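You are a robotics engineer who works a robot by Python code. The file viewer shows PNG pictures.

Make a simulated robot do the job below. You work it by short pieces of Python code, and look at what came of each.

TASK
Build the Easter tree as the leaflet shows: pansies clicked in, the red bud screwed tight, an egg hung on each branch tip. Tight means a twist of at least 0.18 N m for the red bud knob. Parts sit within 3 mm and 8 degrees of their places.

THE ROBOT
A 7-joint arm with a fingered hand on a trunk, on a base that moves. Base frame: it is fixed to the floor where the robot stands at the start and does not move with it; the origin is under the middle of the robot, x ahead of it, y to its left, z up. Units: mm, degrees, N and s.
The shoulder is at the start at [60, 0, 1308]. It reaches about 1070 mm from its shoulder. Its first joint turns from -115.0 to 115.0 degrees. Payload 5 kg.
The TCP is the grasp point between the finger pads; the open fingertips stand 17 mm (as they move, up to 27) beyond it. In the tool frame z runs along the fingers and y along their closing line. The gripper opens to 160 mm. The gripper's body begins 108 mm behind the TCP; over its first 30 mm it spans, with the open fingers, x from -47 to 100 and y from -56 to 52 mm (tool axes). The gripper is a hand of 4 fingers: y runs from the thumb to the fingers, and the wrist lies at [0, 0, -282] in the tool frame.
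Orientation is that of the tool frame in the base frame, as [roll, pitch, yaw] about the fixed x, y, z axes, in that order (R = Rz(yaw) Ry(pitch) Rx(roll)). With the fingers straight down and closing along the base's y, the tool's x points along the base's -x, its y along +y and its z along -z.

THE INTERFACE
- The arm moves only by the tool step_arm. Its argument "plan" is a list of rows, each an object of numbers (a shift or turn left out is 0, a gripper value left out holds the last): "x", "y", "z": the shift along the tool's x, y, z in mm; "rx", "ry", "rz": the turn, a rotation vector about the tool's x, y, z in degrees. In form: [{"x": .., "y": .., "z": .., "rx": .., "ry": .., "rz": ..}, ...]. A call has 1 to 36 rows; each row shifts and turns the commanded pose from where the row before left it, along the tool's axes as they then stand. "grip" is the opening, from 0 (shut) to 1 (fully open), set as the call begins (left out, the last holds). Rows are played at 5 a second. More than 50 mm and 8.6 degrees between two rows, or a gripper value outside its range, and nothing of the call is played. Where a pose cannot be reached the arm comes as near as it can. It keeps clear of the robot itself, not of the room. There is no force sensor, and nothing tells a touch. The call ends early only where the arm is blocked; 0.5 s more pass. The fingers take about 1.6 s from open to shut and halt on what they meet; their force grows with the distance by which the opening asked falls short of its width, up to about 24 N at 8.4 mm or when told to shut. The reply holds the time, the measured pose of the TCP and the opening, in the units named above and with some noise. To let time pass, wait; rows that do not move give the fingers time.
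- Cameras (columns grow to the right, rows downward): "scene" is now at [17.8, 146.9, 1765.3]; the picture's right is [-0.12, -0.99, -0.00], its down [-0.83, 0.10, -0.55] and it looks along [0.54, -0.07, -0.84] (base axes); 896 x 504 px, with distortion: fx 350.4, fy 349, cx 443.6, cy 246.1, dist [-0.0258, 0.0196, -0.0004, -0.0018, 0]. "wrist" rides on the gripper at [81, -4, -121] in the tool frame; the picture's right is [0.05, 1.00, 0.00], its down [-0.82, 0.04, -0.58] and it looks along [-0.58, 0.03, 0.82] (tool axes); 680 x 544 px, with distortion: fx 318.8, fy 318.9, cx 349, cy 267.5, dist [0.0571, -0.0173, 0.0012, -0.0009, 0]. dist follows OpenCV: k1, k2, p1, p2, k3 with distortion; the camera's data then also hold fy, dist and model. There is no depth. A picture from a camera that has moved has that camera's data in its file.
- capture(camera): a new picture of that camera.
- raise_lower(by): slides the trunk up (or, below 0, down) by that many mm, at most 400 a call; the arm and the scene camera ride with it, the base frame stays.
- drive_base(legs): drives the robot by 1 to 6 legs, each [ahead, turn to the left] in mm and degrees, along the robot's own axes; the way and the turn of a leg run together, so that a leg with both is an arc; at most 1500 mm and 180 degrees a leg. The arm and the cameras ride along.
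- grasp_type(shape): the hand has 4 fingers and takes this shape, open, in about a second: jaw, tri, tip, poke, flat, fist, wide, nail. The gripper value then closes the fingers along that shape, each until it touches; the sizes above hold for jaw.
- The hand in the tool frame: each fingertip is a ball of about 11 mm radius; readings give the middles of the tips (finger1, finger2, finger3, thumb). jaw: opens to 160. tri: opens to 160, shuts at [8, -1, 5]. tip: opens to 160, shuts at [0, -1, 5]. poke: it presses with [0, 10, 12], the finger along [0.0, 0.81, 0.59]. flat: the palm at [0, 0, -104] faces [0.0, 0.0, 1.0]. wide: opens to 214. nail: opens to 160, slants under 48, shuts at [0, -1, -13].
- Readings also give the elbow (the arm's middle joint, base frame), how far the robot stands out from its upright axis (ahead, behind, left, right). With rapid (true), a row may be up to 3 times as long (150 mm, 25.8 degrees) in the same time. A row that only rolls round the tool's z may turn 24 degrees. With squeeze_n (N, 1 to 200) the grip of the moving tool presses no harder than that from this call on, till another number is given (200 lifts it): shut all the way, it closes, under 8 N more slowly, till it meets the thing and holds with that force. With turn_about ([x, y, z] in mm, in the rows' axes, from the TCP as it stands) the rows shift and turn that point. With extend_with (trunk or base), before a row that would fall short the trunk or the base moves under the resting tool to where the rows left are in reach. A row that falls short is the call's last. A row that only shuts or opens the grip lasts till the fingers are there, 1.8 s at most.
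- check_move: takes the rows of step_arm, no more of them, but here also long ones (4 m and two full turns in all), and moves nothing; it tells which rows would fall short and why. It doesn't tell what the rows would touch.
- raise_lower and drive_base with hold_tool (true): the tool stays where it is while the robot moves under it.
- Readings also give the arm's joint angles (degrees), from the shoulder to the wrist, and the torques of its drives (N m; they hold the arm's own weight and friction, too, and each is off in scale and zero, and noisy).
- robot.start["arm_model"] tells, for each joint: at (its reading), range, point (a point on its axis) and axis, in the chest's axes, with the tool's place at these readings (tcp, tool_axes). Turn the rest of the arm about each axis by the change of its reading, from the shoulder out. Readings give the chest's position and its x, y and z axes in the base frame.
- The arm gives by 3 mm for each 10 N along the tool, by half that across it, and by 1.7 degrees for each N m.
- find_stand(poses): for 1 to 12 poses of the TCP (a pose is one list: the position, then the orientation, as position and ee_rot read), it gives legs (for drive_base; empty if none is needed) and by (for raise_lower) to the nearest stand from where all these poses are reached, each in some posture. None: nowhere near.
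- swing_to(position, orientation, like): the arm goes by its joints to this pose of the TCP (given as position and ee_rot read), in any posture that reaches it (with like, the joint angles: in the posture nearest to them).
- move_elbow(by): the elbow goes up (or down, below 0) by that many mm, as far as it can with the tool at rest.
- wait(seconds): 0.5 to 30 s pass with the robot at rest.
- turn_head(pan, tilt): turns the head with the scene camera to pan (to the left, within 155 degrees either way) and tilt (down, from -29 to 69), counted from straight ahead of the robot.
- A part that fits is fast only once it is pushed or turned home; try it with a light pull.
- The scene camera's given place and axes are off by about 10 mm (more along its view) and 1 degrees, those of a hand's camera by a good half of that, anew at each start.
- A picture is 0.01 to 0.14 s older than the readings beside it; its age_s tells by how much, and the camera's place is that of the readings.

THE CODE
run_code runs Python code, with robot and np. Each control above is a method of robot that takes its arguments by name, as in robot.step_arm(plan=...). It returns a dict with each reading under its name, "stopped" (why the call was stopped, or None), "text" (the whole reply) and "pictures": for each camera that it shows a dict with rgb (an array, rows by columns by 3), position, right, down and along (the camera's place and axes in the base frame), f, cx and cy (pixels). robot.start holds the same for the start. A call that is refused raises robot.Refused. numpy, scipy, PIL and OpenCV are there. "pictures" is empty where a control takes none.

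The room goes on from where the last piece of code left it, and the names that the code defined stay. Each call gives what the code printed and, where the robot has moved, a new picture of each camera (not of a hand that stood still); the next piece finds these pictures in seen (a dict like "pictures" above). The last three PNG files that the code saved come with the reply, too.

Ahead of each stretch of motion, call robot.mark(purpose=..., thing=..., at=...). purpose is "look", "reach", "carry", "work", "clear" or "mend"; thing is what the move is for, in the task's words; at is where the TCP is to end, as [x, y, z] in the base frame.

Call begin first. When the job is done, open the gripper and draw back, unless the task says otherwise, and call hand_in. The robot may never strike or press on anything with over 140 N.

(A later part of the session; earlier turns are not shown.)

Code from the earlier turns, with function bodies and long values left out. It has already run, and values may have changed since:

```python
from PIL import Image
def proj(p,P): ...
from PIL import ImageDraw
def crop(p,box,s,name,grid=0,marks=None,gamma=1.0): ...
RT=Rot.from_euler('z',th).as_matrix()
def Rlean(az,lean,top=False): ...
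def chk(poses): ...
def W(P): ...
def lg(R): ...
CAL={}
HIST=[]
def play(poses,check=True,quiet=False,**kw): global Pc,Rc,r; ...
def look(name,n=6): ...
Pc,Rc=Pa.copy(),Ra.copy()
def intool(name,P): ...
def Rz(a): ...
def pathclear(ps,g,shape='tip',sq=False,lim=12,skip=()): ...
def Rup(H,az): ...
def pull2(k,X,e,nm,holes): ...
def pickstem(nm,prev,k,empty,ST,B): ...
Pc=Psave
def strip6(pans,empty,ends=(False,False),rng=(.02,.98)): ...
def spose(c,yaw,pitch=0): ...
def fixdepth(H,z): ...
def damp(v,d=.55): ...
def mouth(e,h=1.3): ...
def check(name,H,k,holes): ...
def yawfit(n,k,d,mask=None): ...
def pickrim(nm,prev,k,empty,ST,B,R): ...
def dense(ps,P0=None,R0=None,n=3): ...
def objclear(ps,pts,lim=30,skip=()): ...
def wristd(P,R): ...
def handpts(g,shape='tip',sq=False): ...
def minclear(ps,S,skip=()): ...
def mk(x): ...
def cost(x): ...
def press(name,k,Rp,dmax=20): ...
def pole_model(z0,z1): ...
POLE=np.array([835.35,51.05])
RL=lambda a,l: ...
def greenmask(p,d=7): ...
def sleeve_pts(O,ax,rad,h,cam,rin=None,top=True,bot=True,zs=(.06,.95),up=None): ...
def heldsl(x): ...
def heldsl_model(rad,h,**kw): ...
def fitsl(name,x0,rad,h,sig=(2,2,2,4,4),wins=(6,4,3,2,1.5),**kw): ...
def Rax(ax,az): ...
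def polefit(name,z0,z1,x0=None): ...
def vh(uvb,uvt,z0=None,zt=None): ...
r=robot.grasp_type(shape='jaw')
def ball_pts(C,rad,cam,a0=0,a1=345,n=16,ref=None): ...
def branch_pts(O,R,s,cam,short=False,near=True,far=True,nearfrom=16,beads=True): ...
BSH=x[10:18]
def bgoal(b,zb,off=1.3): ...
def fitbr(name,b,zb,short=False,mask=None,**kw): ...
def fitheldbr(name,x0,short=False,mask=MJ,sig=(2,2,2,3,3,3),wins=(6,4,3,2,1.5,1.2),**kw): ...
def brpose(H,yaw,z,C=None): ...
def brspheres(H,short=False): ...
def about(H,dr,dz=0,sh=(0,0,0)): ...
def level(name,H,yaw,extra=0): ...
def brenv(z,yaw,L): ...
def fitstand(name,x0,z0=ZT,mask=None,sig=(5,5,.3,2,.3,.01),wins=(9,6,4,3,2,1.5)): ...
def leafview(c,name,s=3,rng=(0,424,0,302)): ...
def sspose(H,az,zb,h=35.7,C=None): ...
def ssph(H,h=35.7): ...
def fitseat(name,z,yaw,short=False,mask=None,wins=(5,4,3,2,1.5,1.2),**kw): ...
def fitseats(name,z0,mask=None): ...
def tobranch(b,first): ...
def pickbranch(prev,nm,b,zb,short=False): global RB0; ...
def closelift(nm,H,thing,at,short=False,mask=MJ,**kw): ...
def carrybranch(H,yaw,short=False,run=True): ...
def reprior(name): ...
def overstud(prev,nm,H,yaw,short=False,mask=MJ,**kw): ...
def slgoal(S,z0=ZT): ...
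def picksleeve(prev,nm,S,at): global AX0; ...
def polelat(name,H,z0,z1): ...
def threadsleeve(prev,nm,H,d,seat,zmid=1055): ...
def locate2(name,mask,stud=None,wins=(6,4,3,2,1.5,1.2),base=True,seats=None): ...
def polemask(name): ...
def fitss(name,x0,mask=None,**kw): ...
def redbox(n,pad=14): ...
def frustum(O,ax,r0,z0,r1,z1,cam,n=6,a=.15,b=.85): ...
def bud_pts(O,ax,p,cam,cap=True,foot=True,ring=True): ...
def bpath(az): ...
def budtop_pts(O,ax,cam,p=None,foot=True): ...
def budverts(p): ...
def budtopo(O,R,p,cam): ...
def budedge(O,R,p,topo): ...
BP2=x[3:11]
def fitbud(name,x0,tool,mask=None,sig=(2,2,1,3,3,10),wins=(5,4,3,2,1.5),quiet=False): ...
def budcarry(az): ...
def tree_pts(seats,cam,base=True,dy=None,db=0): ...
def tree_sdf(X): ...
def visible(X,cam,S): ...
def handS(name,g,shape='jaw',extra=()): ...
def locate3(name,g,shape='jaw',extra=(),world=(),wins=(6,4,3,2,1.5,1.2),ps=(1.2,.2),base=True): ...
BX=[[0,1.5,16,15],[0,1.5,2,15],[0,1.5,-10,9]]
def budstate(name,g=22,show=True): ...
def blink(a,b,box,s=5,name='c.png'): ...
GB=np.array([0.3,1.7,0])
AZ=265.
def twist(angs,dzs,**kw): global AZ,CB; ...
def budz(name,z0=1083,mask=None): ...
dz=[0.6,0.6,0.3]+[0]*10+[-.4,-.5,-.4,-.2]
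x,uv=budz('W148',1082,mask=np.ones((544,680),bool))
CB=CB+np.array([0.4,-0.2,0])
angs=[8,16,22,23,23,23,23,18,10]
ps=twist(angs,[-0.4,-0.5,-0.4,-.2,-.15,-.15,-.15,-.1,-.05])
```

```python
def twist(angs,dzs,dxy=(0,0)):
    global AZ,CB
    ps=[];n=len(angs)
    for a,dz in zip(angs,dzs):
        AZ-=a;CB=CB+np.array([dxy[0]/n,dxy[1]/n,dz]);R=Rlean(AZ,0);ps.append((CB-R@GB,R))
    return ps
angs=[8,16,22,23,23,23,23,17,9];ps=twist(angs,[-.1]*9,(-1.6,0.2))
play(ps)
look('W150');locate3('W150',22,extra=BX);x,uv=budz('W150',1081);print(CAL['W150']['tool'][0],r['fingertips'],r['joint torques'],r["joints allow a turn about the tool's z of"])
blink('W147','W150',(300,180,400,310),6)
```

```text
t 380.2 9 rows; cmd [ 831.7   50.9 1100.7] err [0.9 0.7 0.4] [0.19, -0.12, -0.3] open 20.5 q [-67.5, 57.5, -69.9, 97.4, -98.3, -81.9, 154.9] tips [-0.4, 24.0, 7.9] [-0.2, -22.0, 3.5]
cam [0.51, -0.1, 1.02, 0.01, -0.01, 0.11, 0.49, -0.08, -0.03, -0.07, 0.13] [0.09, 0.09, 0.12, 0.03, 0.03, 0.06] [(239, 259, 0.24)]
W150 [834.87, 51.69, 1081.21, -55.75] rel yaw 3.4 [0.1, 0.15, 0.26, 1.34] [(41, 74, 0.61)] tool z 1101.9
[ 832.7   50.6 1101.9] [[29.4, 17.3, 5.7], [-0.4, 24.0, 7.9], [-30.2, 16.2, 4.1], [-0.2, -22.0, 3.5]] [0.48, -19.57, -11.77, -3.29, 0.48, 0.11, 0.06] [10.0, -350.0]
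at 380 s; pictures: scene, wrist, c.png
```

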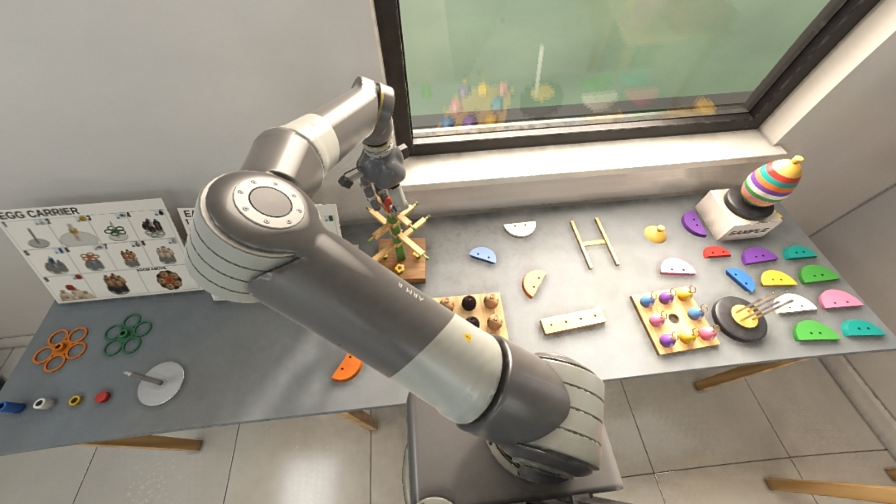

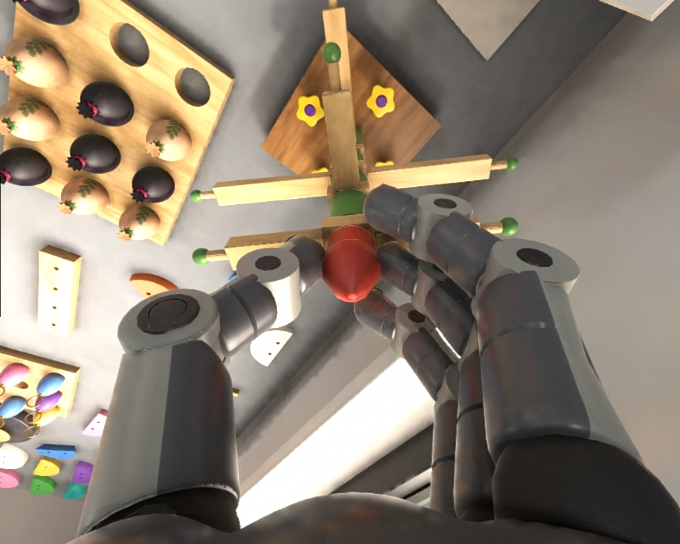

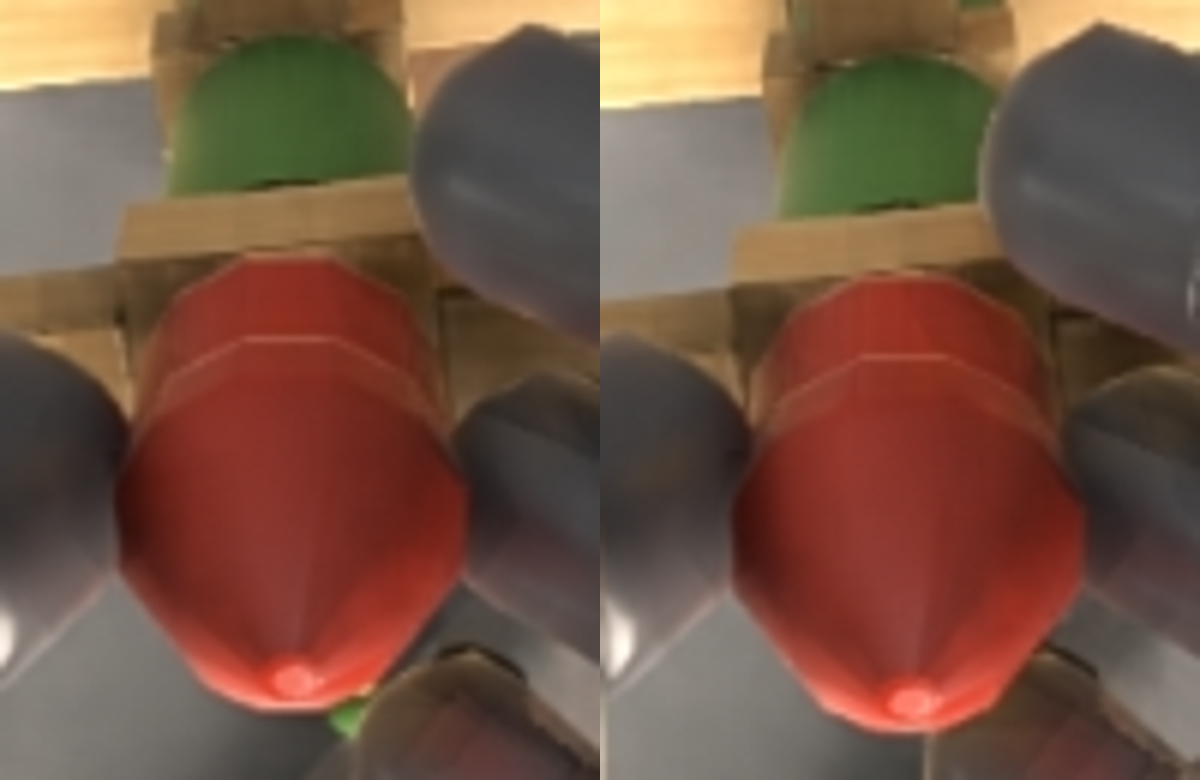

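```python
ims=[crop(CAL[n],(315,200,385,245),10,None,grid=10) for n in ['W146','W149','W147','W150','W145','W148']]
im=Image.new('RGB',(1400,1350))
for i,a in enumerate(ims): im.paste(a,((i%2)*700,(i//2)*450))
im.save('a.png'); print(BP2)
```

```text
[13.7 12.9 14.5 21.9  9.5 32.5  2.2 40.4]
at 380 s; pictures: a.png
```

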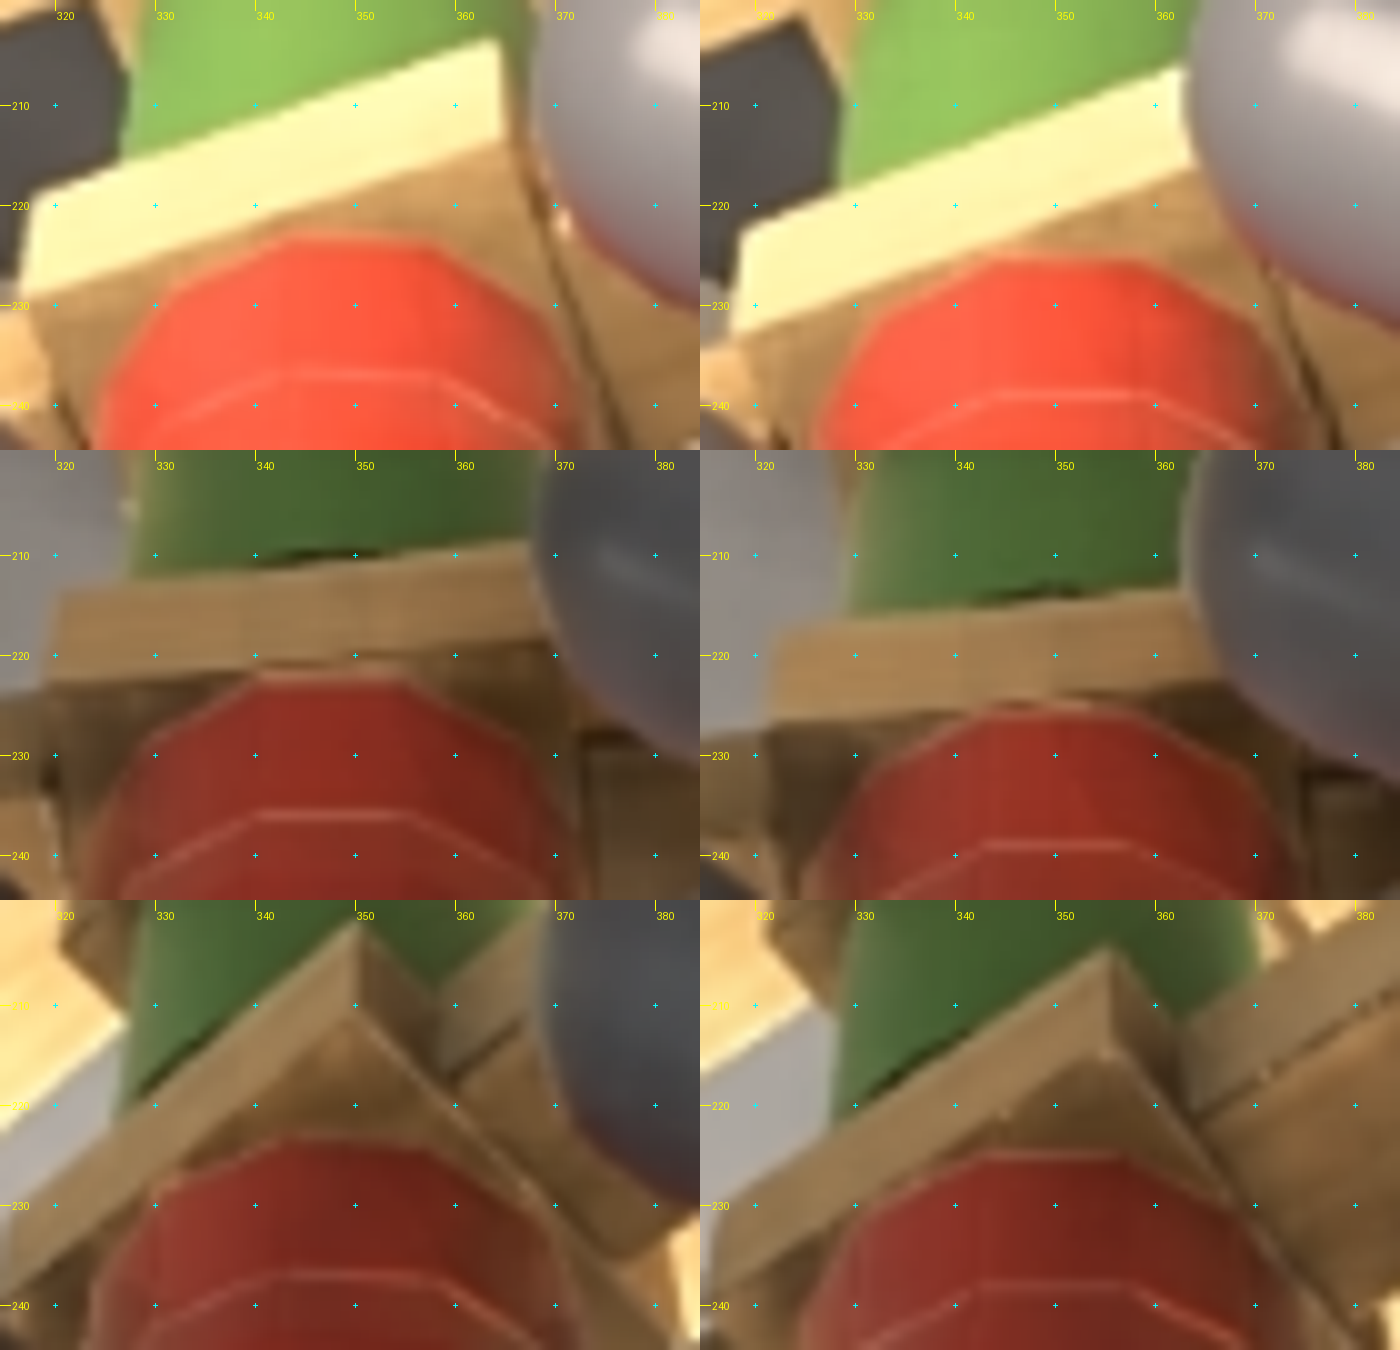

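```python
ims=[]
for n in ['W146','W149','W147','W150','W145','W148']:
    x,uv=budz(n,1082)
    pts=[]
    for z in (1079.1,1067.1):
        C=np.array([[14,14],[14,-14],[-14,-14],[-14,14],[14,14]],float)
        for i in range(4):
            for s in np.linspace(0,1,8): pts.append(np.r_[POLE,z]+Rz(220.5)@np.r_[C[i]*(1-s)+C[i+1]*s,0])
    im=crop(CAL[n],(315,200,385,245),10,None,marks=np.vstack([proj(CAL[n],np.array(pts)),uv]));ims.append(im)
im=Image.new('RGB',(1400,1350))
for i,a in enumerate(ims): im.paste(a,((i%2)*700,(i//2)*450))
im.save('a.png');print(BSH)
```

```text
W146 [835.7, 50.87, 1082.91, 107.53] rel yaw 0.8 [0.07, 0.15, 0.25, 1.13] [(42, 73, 0.21)] tool z 1105.3
W149 [835.58, 50.96, 1081.81, 108.93] rel yaw 4.1 [0.07, 0.16, 0.26, 1.21] [(40, 70, 0.22)] tool z 1102.75
W147 [835.16, 51.86, 1082.16, -56.65] rel yaw 2.4 [0.11, 0.14, 0.23, 1.42] [(39, 73, 0.39)] tool z 1104.17
W150 [834.86, 51.7, 1081.22, -55.74] rel yaw 3.4 [0.1, 0.15, 0.26, 1.34] [(41, 73, 0.6)] tool z 1101.9
W145 [834.96, 51.49, 1082.32, -97.92] rel yaw -3.0 [0.07, 0.16, 0.26, 1.33] [(41, 71, 0.42)] tool z 1106.17
W148 [834.82, 51.34, 1081.14, -87.28] rel yaw 1.3 [0.07, 0.17, 0.26, 1.24] [(40, 72, 0.35)] tool z 1103.77
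[ 14.    6.4   5.8   7.9   5.7 108.6 125.7   4.9]
at 380 s; pictures: a.png
```

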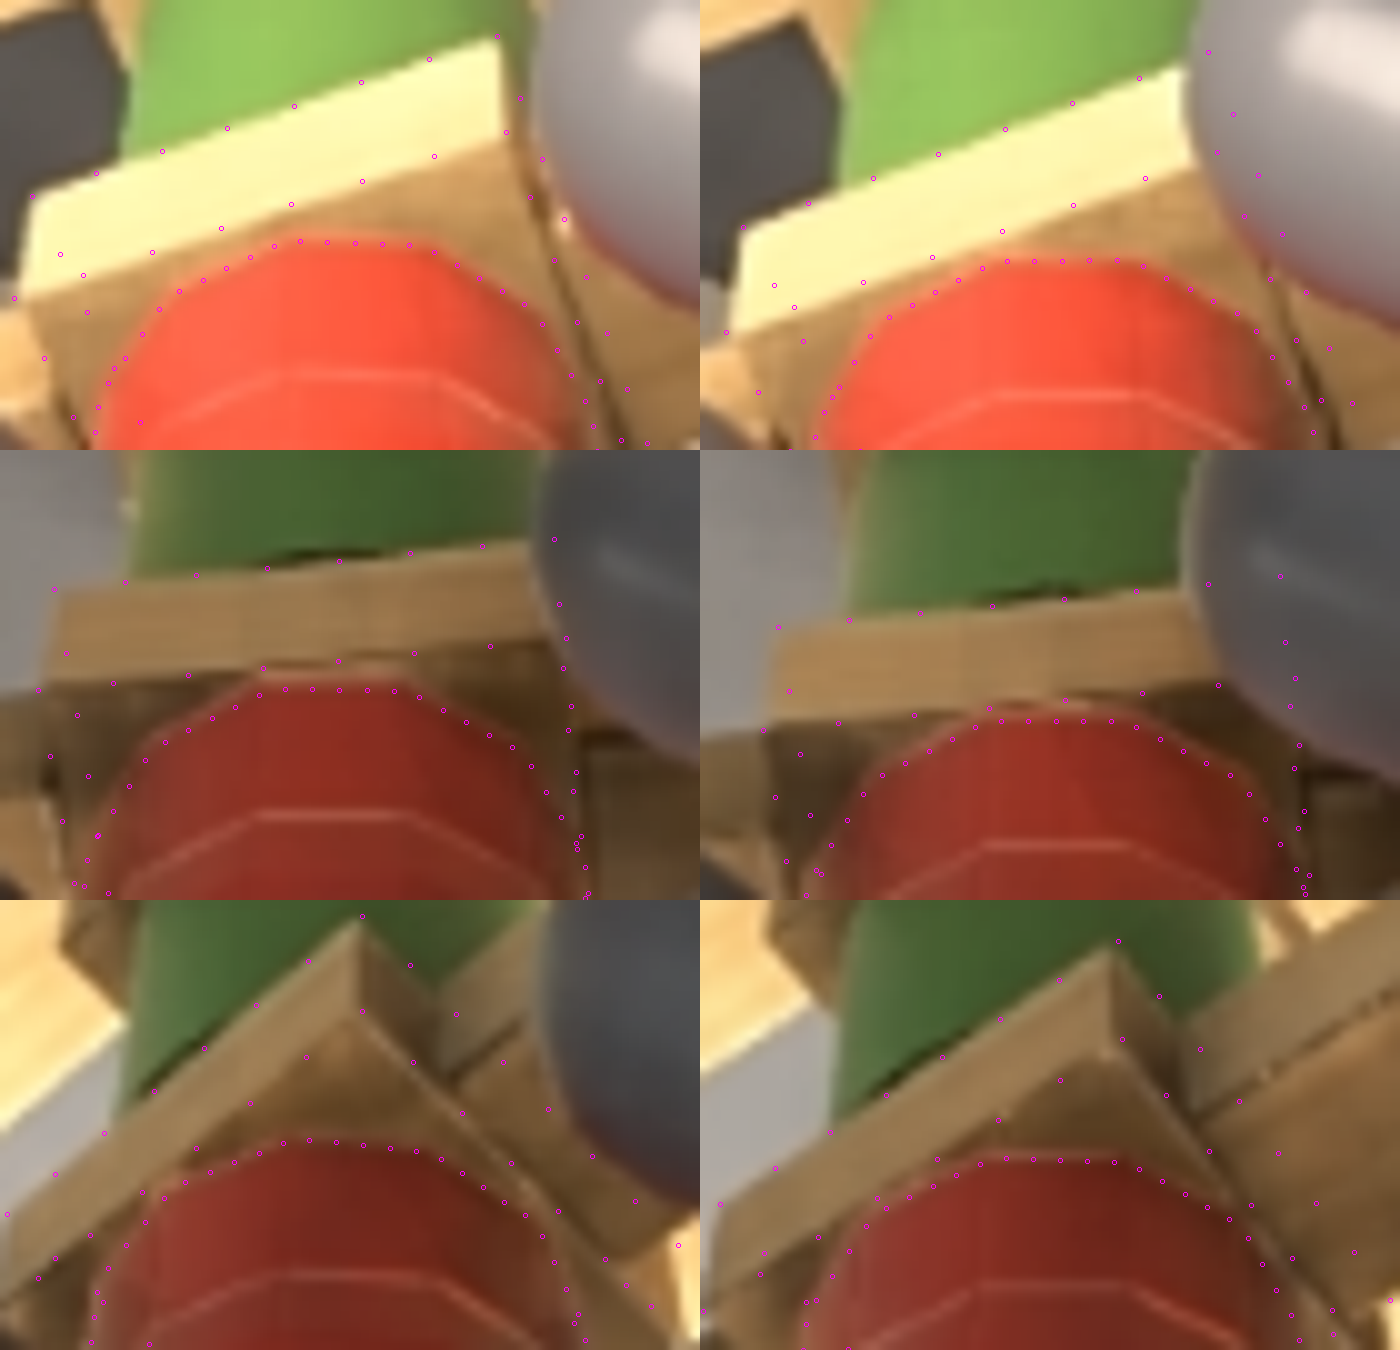

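```python
angs=[0,-6,-16]+[-23.5]*12+[-18,-8]
dz=[1.2,1.5,0.8]+[0]*14
ps=twist(angs,dz,(1.5,-0.3));print(AZ,CB)
robot.mark(purpose='work',thing='red bud',at=W(ps[-1][0]))
play(ps,grip=42/160)
look('W151');locate3('W151',42,extra=BX);x,uv=budz('W151',1081,mask=np.ones((544,680),bool))
Pt,Rt=CAL['W151']['tool'];print(Pt,'bud in tool',intool('W151',x[:3]),r['fingertips'],r["joints allow a turn about the tool's z of"])
blink('W148','W151',(300,180,400,310),6)
```

```text
271.0 [ 834.5   51.7 1104.2]
t 384.2 17 rows; cmd [ 832.8   51.4 1104.2] err [ 0.8 -0.3 -0.7] [-0.0, 0.2, 0.4] open 42.0 q [-47.1, 37.9, -34.2, 97.1, -137.4, -62.2, -161.6] tips [0.4, 32.1, 6.0] [0.3, -32.9, 4.0]
cam [-0.61, 0.59, 0.89, -0.17, -0.12, 0.12, 0.78, 0.05, -0.0, 0.09, 0.21] [0.07, 0.07, 0.12, 0.02, 0.03, 0.07] [(266, 272, 0.33)]
W151 [834.92, 51.88, 1080.92, -86.24] rel yaw 2.4 [0.04, 0.14, 0.22, 1.01] [(72, 72, 0.5)] tool z 1104.81
[ 832.8   51.5 1104.8] bud in tool [ 0.4  2.2 23.9] [[29.8, 31.0, 6.2], [0.4, 32.1, 6.0], [-30.8, 31.3, 5.6], [0.3, -32.9, 4.0]] [340.0, -20.0]
at 384 s; pictures: scene, wrist, c.png
```

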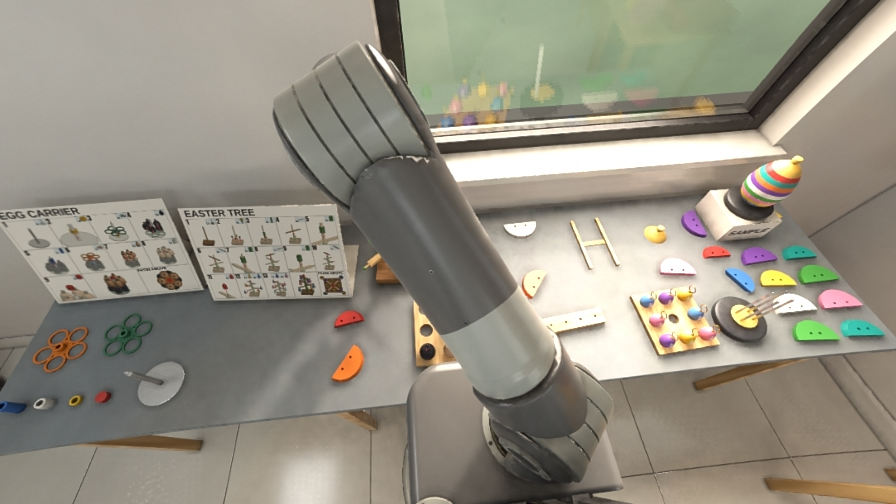

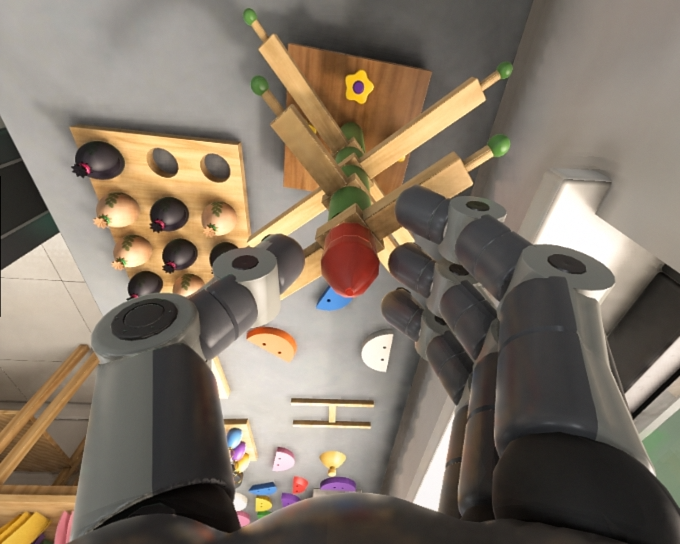

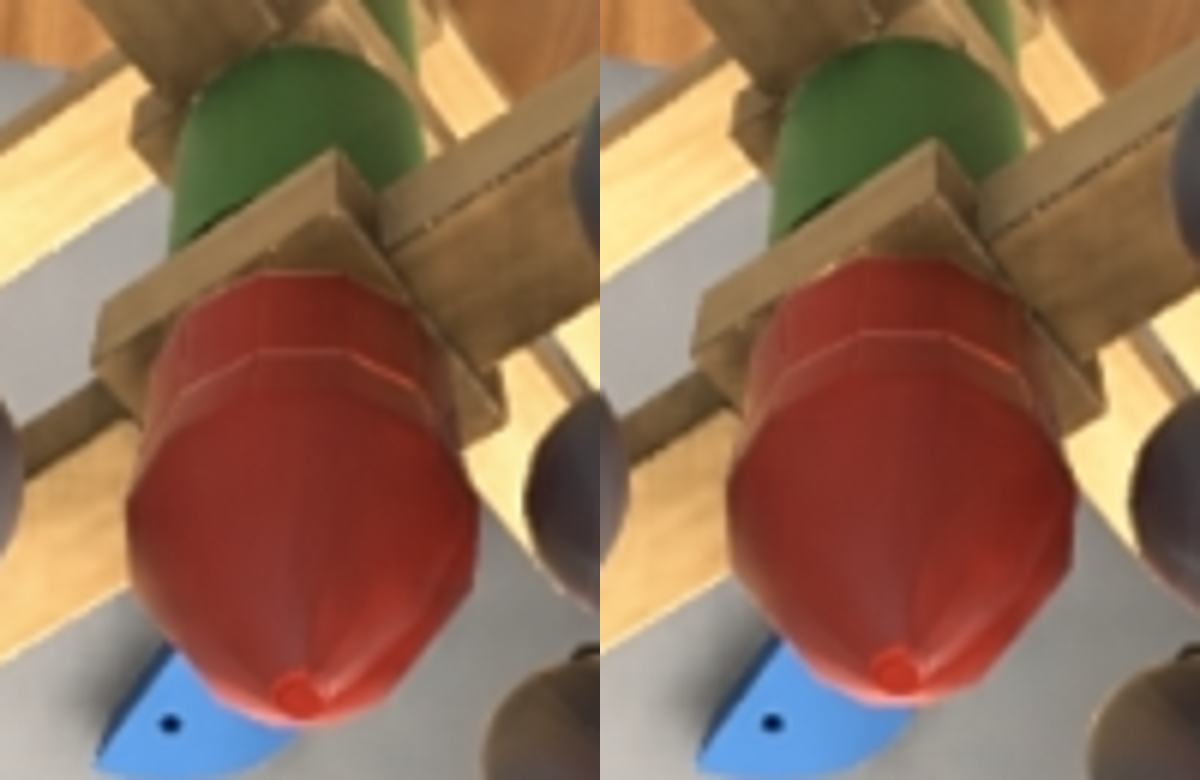

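```python
CB=CB+np.array([0.2,0,0])
robot.mark(purpose='work',thing='red bud',at=W(CB-np.array([0,0,2.5])))
ps=twist([0,0],[0,0]);play(ps,grip=18/160,squeeze_n=8)
print(r['fingertips'],r['joint torques'])
NW=152
def stroke(angs,dzs,dxy):
    global NW
    play(twist(angs,dzs,dxy));n='W%d'%NW;NW+=1
    look(n);locate3(n,22,extra=BX);x,uv=budz(n,1080.5);print('  tool',CAL[n]['tool'][0],'dz',round(CAL[n]['tool'][0][2]-Pc[2],2),r['fingertips'],r['joint torques']);return n,x
for k in range(3):
    n,x=stroke([10,20,23.5,23.5,21,12],[-.6,-.6,-.4,-.2,-.1,-.1] if k==0 else [-.08]*6,(-.55,0.05))
    Pt,Rt=CAL[n]['tool'];yawerr=lg(Rt@Rc.T)[2]
    if abs(r['joint torques'][6]-.03)>.10 or abs(yawerr)>.8: print('seat?',yawerr);break
crop(CAL[n],(270,170,430,330),5,'b.png',grid=20)
```

```text
t 385.6 2 rows; cmd [ 833.    51.4 1104.2] err [ 0.3 -0.1 -0.8] [0.09, 0.3, 0.1] open 24.4 q [-47.2, 38.0, -34.3, 97.1, -137.3, -62.2, -161.4] tips [0.2, 24.9, 5.6] [0.5, -23.2, 2.6]
[[30.0, 19.9, 4.6], [0.2, 24.9, 5.6], [-29.9, 21.4, 5.3], [0.5, -23.2, 2.6]] [0.43, -22.41, -5.76, -6.13, 0.02, 0.36, -0.04]
t 387.1 6 rows; cmd [ 834.4   53.5 1102.2] err [ 0.4  0.7 -0.8] [-0.09, 0.03, -0.2] open 21.8 q [-58.6, 45.5, -51.8, 96.5, -120.1, -69.2, -58.7] tips [-0.7, 24.7, 7.0] [-0.1, -21.9, 4.3]
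cam [0.67, 0.95, 1.94, -0.19, -0.02, 0.02, 0.71, -0.14, 0.09, 0.22, 0.4] [0.07, 0.08, 0.13, 0.03, 0.03, 0.06] [(240, 249, 0.21)]
W152 [835.84, 51.18, 1082.29, 159.59] rel yaw -1.2 [0.15, 0.08, 0.24, 1.1] [(42, 75, 0.34)] tool z 1104.16
  tool [ 835.6   54.1 1104.2] dz 1.94 [[30.2, 18.0, 4.9], [-0.7, 24.7, 7.0], [-30.3, 18.9, 5.0], [-0.1, -21.9, 4.3]] [2.74, -20.14, -9.04, -4.62, -0.95, -0.39, -0.04]
t 388.6 6 rows; cmd [ 835.1   51.  1101.7] err [ 0.1 -0.1  0.6] [0.23, -0.19, -0.3] open 21.8 q [-64.3, 52.5, -63.3, 96.9, -106.7, -76.3, 46.3] tips [0.2, 24.2, 5.7] [-0.1, -21.9, 4.3]
cam [0.41, 0.32, 0.35, -0.17, -0.18, -0.04, 0.48, -0.09, -0.02, 0.28, 0.44] [0.05, 0.06, 0.11, 0.02, 0.02, 0.07] [(266, 305, 0.25)]
W153 [834.63, 51.46, 1080.47, 55.01] rel yaw 4.3 [0.12, 0.13, 0.25, 1.39] [(41, 73, 0.33)] tool z 1102.28
  tool [ 836.4   50.5 1102.3] dz 0.54 [[30.2, 18.0, 4.9], [0.2, 24.2, 5.7], [-30.3, 18.9, 5.0], [-0.1, -21.9, 4.3]] [0.51, -19.13, -10.07, -3.91, -0.11, -0.75, 0.07]
t 390.3 6 rows; cmd [ 831.8   50.7 1101.3] err [ 0.2 -0.9 -0.3] [0.38, -0.24, -0.3] open 21.0 q [-68.2, 58.6, -71.2, 97.8, -96.6, -82.8, 154.6] tips [0.0, 24.9, 6.2] [-0.1, -21.9, 4.3]
cam [0.3, 0.38, 0.63, -0.11, -0.05, 0.03, 0.51, -0.09, -0.02, -0.13, 0.2] [0.08, 0.08, 0.11, 0.02, 0.03, 0.06] [(245, 260, 0.24)]
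W154 [834.93, 51.18, 1078.9, -56.25] rel yaw 3.1 [0.1, 0.17, 0.32, 1.39] [(39, 71, 0.46)] tool z 1101.68
  tool [ 832.4   50.4 1101.7] dz 0.42 [[29.9, 16.9, 4.8], [0.0, 24.9, 6.2], [-30.1, 18.7, 5.1], [-0.1, -21.9, 4.3]] [-1.08, -21.21, -11.62, -4.0, 0.49, -0.39, -0.04]
at 390 s; pictures: scene, wrist, b.png
```

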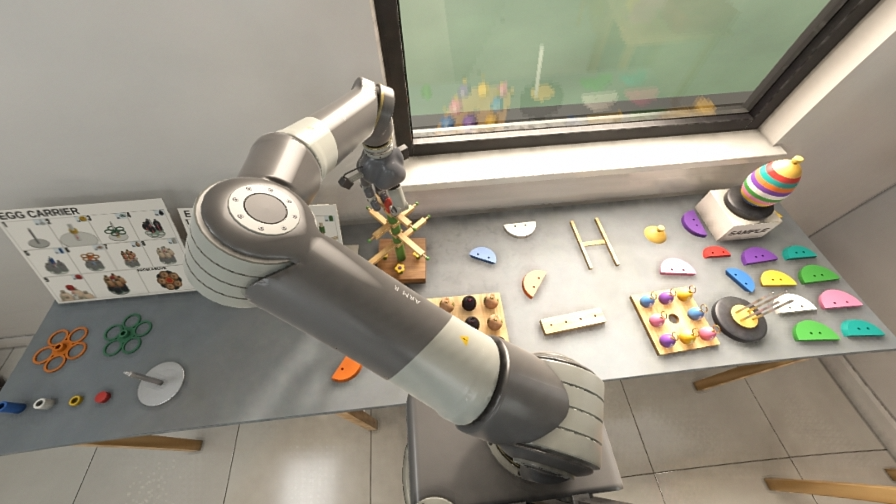

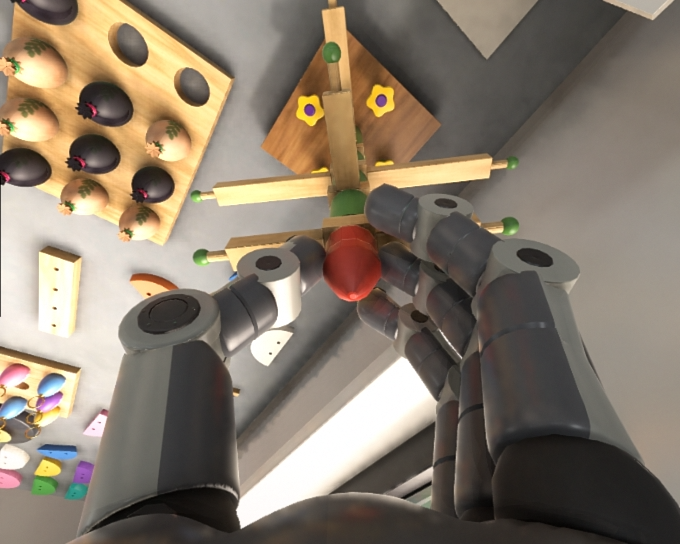

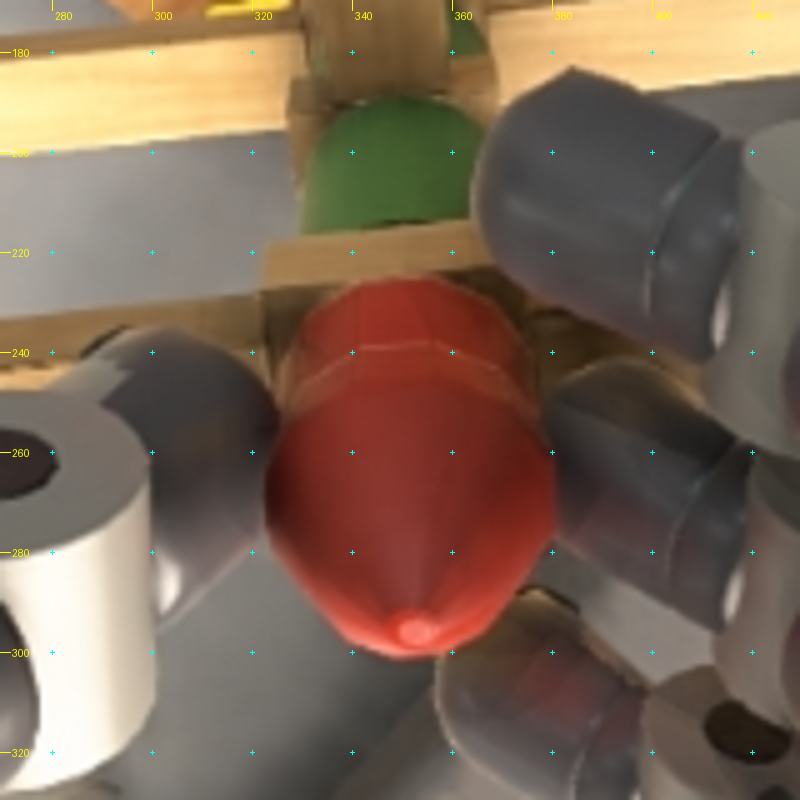

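```python
ims=[crop(CAL[n],(315,205,385,310),7,None,grid=10) for n in ['W147','W150','W154']]
im=Image.new('RGB',(490*3,735))
for i,a in enumerate(ims): im.paste(a,(i*490,0))
im.save('a.png')
from scipy.ndimage import map_coordinates as mc
def prof(n,x0,x1,y0,y1):
    g=CAL[n]['rgb'][y0:y1,x0:x1].mean(1);return g
for n,x in [('W147',347),('W150',350),('W154',351)]:
    g=CAL[n]['rgb'][205:305,x-2:x+3].mean(1)
    print(n,np.round(g[:40,1]).astype(int).tolist())
```

```text
W147 [96, 95, 95, 95, 90, 53, 105, 124, 118, 117, 119, 119, 121, 117, 116, 111, 90, 102, 73, 50, 48, 47, 47, 47, 47, 47, 47, 48, 48, 47, 52, 81, 55, 50, 50, 49, 49, 48, 45, 45]
W150 [100, 100, 100, 100, 100, 99, 99, 97, 78, 64, 126, 125, 116, 116, 118, 119, 121, 118, 115, 104, 104, 80, 53, 49, 49, 50, 50, 49, 50, 51, 50, 50, 49, 53, 76, 54, 50, 50, 49, 49]
W154 [95, 95, 95, 95, 95, 95, 95, 95, 88, 59, 115, 123, 115, 114, 113, 114, 116, 114, 110, 107, 94, 57, 48, 48, 47, 47, 47, 47, 47, 47, 45, 45, 46, 58, 57, 49, 49, 49, 49, 49]
at 390 s; pictures: a.png
```

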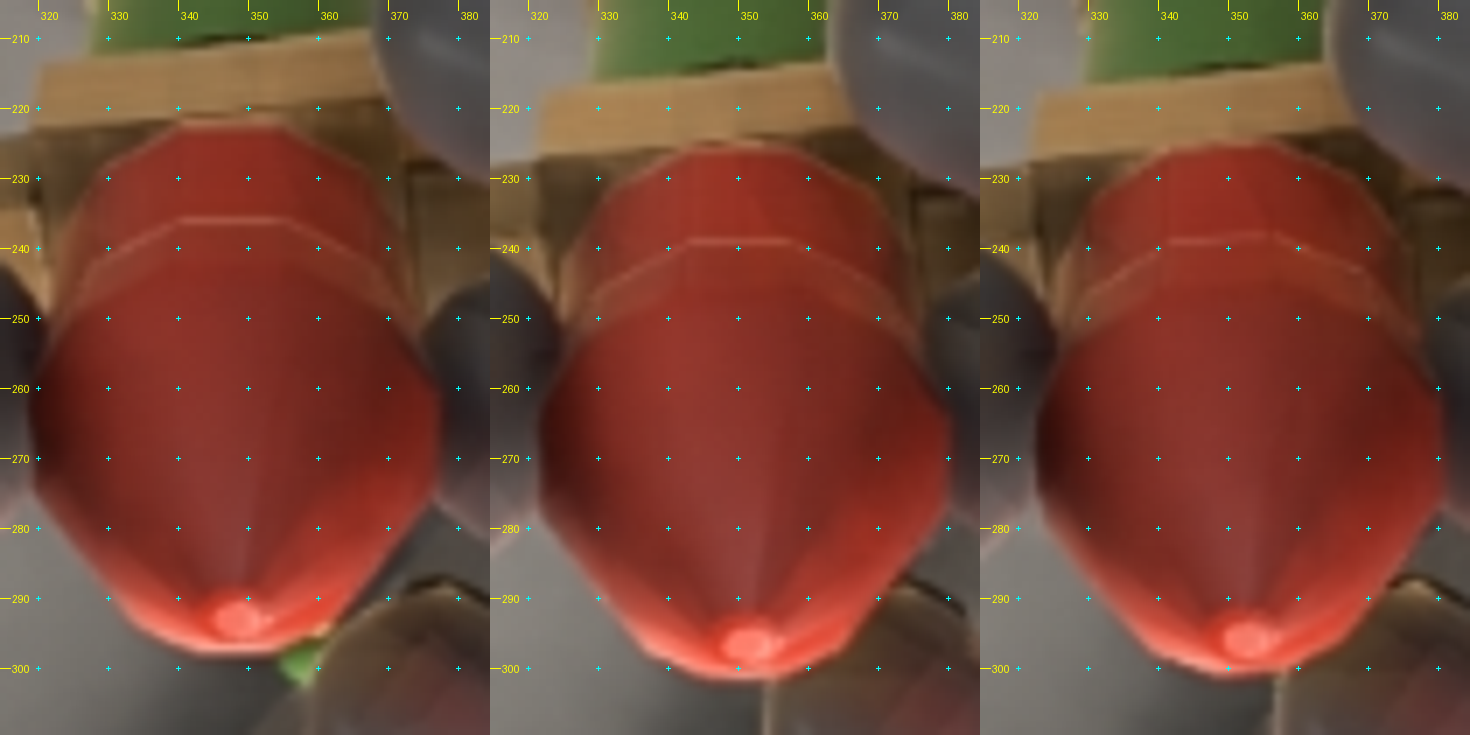

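```python
angs=[0,-6,-16]+[-23.5]*12+[-18,-8]
dz=[1.2,1.2,0.4]+[0]*14
ps=twist(angs,dz,(1.7,-0.15));print(AZ,CB)
robot.mark(purpose='work',thing='red bud',at=W(ps[-1][0]))
play(ps,grip=42/160)
look('W155');locate3('W155',42,extra=BX);x,uv=budz('W155',1080,mask=np.ones((544,680),bool));NW=156
Pt,Rt=CAL['W155']['tool'];print(Pt,'bud in tool',intool('W155',x[:3]),r['fingertips'],r["joints allow a turn about the tool's z of"])
blink('W151','W155',(300,180,400,310),6)
```

```text
271.0 [ 834.8   51.7 1104.1]
t 394.4 17 rows; cmd [ 833.1   51.4 1104.1] err [-0.5 -0.4  0. ] [0.2, 0.2, 0.4] open 42.2 q [-44.3, 36.8, -30.3, 97.1, -140.8, -61.3, -159.5] tips [0.5, 32.3, 7.3] [-0.5, -34.6, 3.8]
cam [-0.01, 0.31, 0.27, -0.24, -0.12, 0.03, 0.67, -0.03, -0.07, 0.04, 0.16] [0.07, 0.07, 0.12, 0.02, 0.02, 0.06] [(264, 270, 0.3)]
W155 [834.82, 51.96, 1080.2, -82.04] rel yaw 6.7 [0.04, 0.14, 0.21, 0.96] [(72, 72, 0.49)] tool z 1104.29
[ 832.7   51.4 1104.3] bud in tool [ 0.5  2.1 24.1] [[29.9, 32.0, 6.0], [0.5, 32.3, 7.3], [-29.5, 31.0, 5.5], [-0.5, -34.6, 3.8]] [340.0, -20.0]
at 394 s; pictures: scene, wrist, c.png
```

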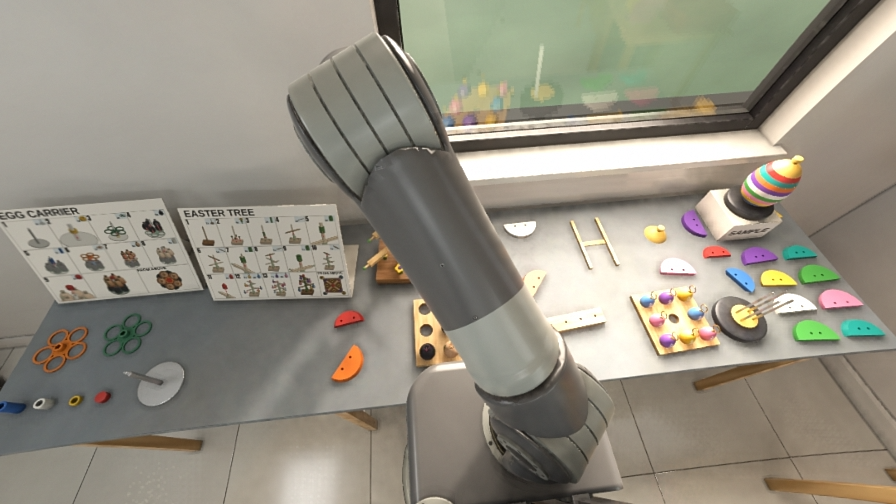

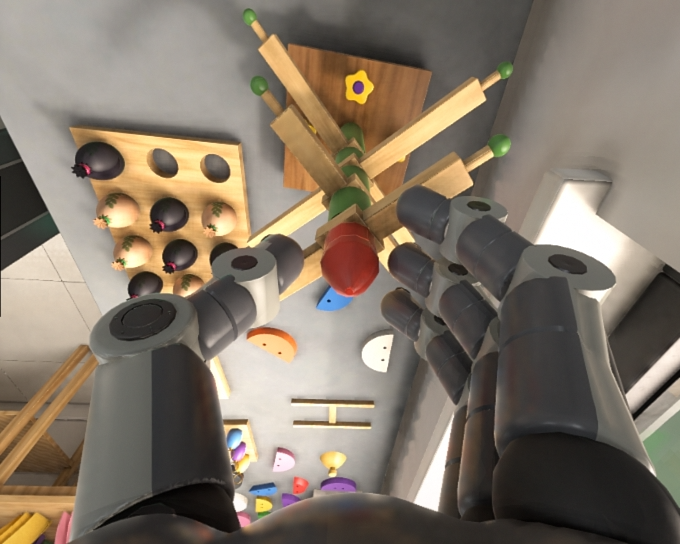

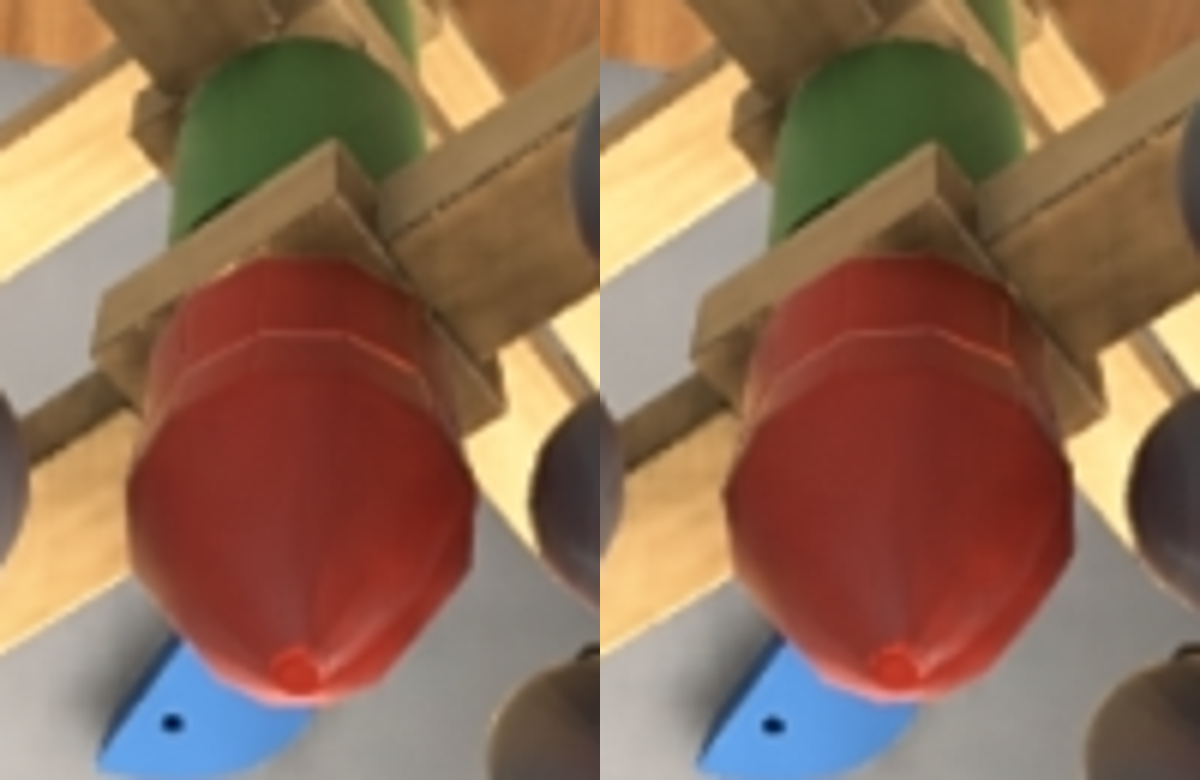

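```python
CB=CB+np.array([0.2,0,0])
robot.mark(purpose='work',thing='red bud',at=W(CB-np.array([0,0,2.5])))
ps=twist([0,0],[0,0]);play(ps,grip=17/160,squeeze_n=10)
print(r['fingertips'],r['joint torques'])
for k in range(4):
    n,x=stroke([10,20,23,19,10],[-.8,-.6,-.3,-.1,-.1] if k==0 else [-.08]*5,(-.4,0.03))
    Pt,Rt=CAL[n]['tool'];yawerr=lg(Rt@Rc.T)[2]
    if abs(r['joint torques'][6]-.02)>.10 or abs(yawerr)>.8: print('seat?',yawerr);break
crop(CAL[n],(270,170,430,330),5,'b.png',grid=20)
```

```text
t 395.7 2 rows; cmd [ 833.3   51.4 1104.1] err [-0.2  0.  -0.9] [0.2, 0.1, 0.0] open 28.1 q [-44.4, 36.8, -30.3, 97.2, -140.8, -61.2, -159.3] tips [-0.4, 24.7, 6.2] [0.2, -22.8, 2.7]
[[29.9, 20.5, 4.9], [-0.4, 24.7, 6.2], [-29.5, 21.0, 5.4], [0.2, -22.8, 2.7]] [0.44, -22.49, -5.44, -5.85, -0.01, 0.09, 0.01]
t 397.1 5 rows; cmd [ 834.    53.4 1102.2] err [-0.5  0.7  0.2] [-0.03, 0.2, -0.4] open 22.4 q [-53.8, 41.6, -44.0, 96.7, -128.3, -65.6, -83.1] tips [0.1, 25.9, 6.0] [-0.2, -21.4, 2.4]
cam [-0.18, 0.87, 0.97, -0.2, -0.06, 0.08, 0.83, -0.33, -1.1, -0.16, -0.37] [0.07, 0.07, 0.12, 0.03, 0.02, 0.07] [(255, 291, 0.3)]
W156 [835.37, 51.83, 1080.79, -167.58] rel yaw 3.7 [0.17, 0.07, 0.26, 1.19] [(41, 74, 0.46)] tool z 1103.63
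  tool [ 834.    54.3 1103.6] dz 1.47 [[30.2, 16.7, 4.7], [0.1, 25.9, 6.0], [-30.6, 18.3, 4.9], [-0.2, -21.4, 2.4]] [1.6, -19.71, -7.91, -4.58, -0.76, -0.44, 0.0]
t 398.4 5 rows; cmd [ 835.7   52.5 1101.8] err [ 0.1  1.2 -0.2] [0.32, -0.01, -0.3] open 22.8 q [-60.3, 47.5, -55.2, 96.6, -115.9, -71.0, -6.5] tips [0.2, 24.3, 7.4] [-0.7, -22.5, 3.7]
cam [1.02, 1.42, 0.06, 0.02, 0.1, 0.08, 0.51, -0.47, -0.82, -0.55, -1.78] [0.09, 0.08, 0.11, 0.03, 0.03, 0.06] [(239, 269, 0.28)]
W157 [835.87, 50.9, 1079.93, 102.97] rel yaw -3.9 [0.07, 0.15, 0.26, 1.09] [(45, 75, 0.27)] tool z 1101.77
  tool [ 836.9   54.4 1101.8] dz 0.01 [[30.2, 16.7, 4.7], [0.2, 24.3, 7.4], [-30.6, 18.3, 4.9], [-0.7, -22.5, 3.7]] [3.06, -19.46, -10.99, -3.55, -1.15, -0.72, 0.04]
t 399.7 5 rows; cmd [ 834.8   50.4 1101.4] err [ 0.2 -0.4 -2. ] [0.09, 0.04, 0.0] open 21.0 q [-63.9, 51.9, -62.2, 97.1, -107.9, -75.4, 72.4] tips [0.2, 24.3, 7.4] [0.3, -23.1, 3.4]
cam [0.06, -0.05, 0.32, 0.01, -0.02, 0.19, 0.52, -0.7, -0.99, -1.5, -3.02] [0.05, 0.04, 0.1, 0.02, 0.02, 0.07] [(302, 324, 0.24)]
W158 [834.85, 50.86, 1080.18, 26.7] rel yaw 1.5 [0.16, 0.09, 0.26, 1.27] [(40, 74, 0.43)] tool z 1100.64
  tool [ 835.5   49.4 1100.6] dz -0.72 [[30.5, 15.8, 4.6], [0.2, 24.3, 7.4], [-30.2, 16.6, 5.3], [0.3, -23.1, 3.4]] [0.48, -21.23, -10.82, -4.72, 0.08, -0.6, 0.08]
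t 401.2 5 rows; cmd [ 832.1   50.6 1101. ] err [-0.5  0.6 -1.1] [-0.05, 0.08, 0.2] open 19.3 q [-67.7, 57.6, -69.9, 97.5, -98.4, -81.8, 152.8] tips [0.2, 24.3, 7.4] [-0.9, -21.3, 2.8]
cam [-1.01, 0.6, 0.3, 0.04, -0.2, 0.24, 0.51, -0.64, -1.41, -2.26, -0.4] [0.09, 0.1, 0.14, 0.03, 0.03, 0.07] [(226, 255, 0.26)]
W159 [834.51, 51.09, 1078.01, -51.0] rel yaw 5.7 [0.11, 0.16, 0.29, 1.46] [(38, 70, 0.58)] tool z 1100.61
  tool [ 830.9   51.6 1100.6] dz -0.35 [[30.5, 15.8, 4.6], [0.2, 24.3, 7.4], [-29.5, 16.2, 4.8], [-0.9, -21.3, 2.8]] [2.52, -20.34, -14.21, -3.22, -0.63, 0.45, 0.07]
at 401 s; pictures: scene, wrist, b.png
```

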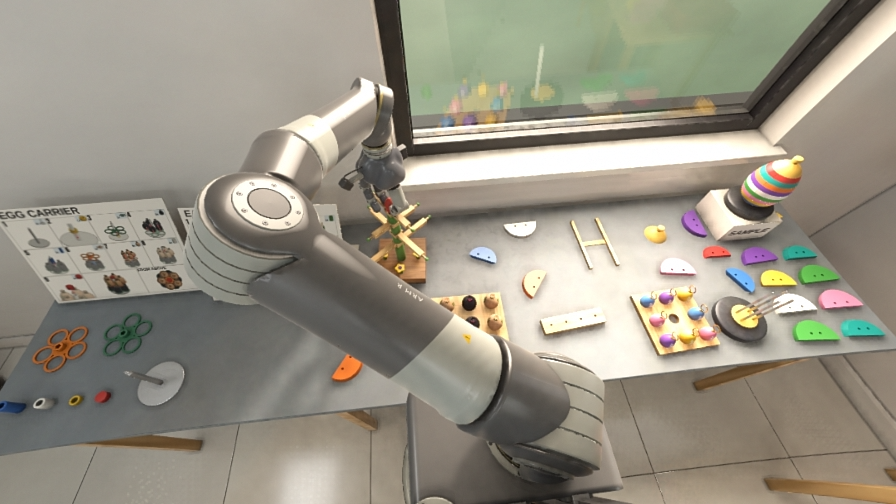

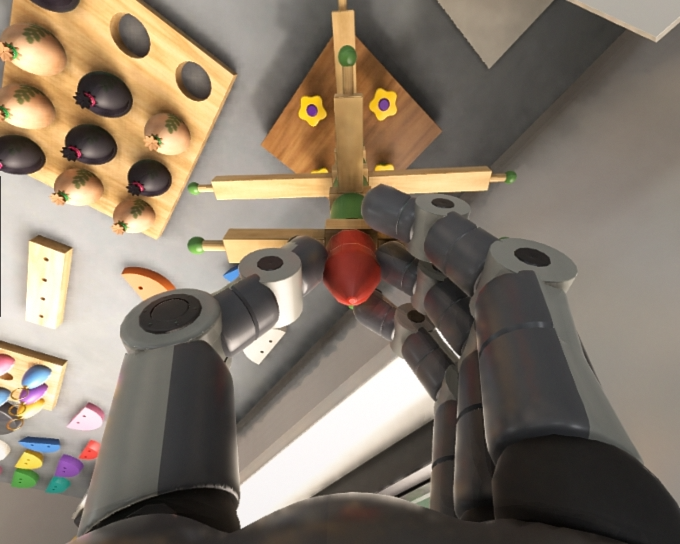

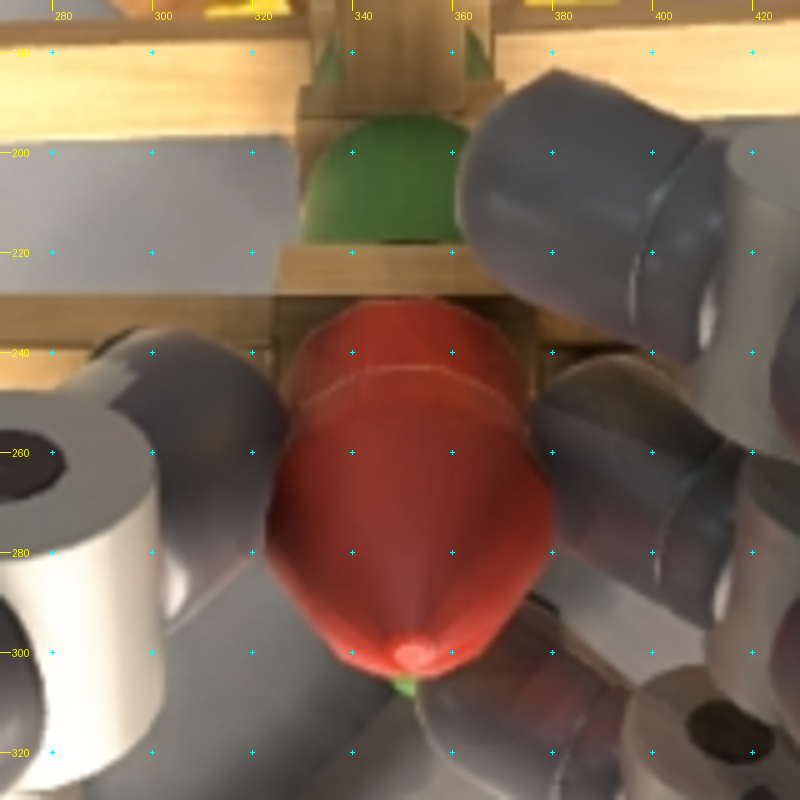

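```python
ims=[]
for n in ['W155','W156','W157','W158','W159','W154']:
    Pt,Rt=CAL[n]['tool'];y0=np.degrees(np.arctan2(-Rt[1,0],-Rt[0,0]))
    im=crop(CAL[n],(312,210,392,310),6,None,gamma=.8);ImageDraw.Draw(im).text((5,5),'%s tool %.1f mod30 %.1f'%(n,y0,y0%30),fill=(255,255,255));ims.append(im)
im=Image.new('RGB',(480*3,1200))
for i,a in enumerate(ims): im.paste(a,((i%3)*480,(i//3)*600))
im.save('a.png')
```

```text
at 401 s; pictures: a.png
```

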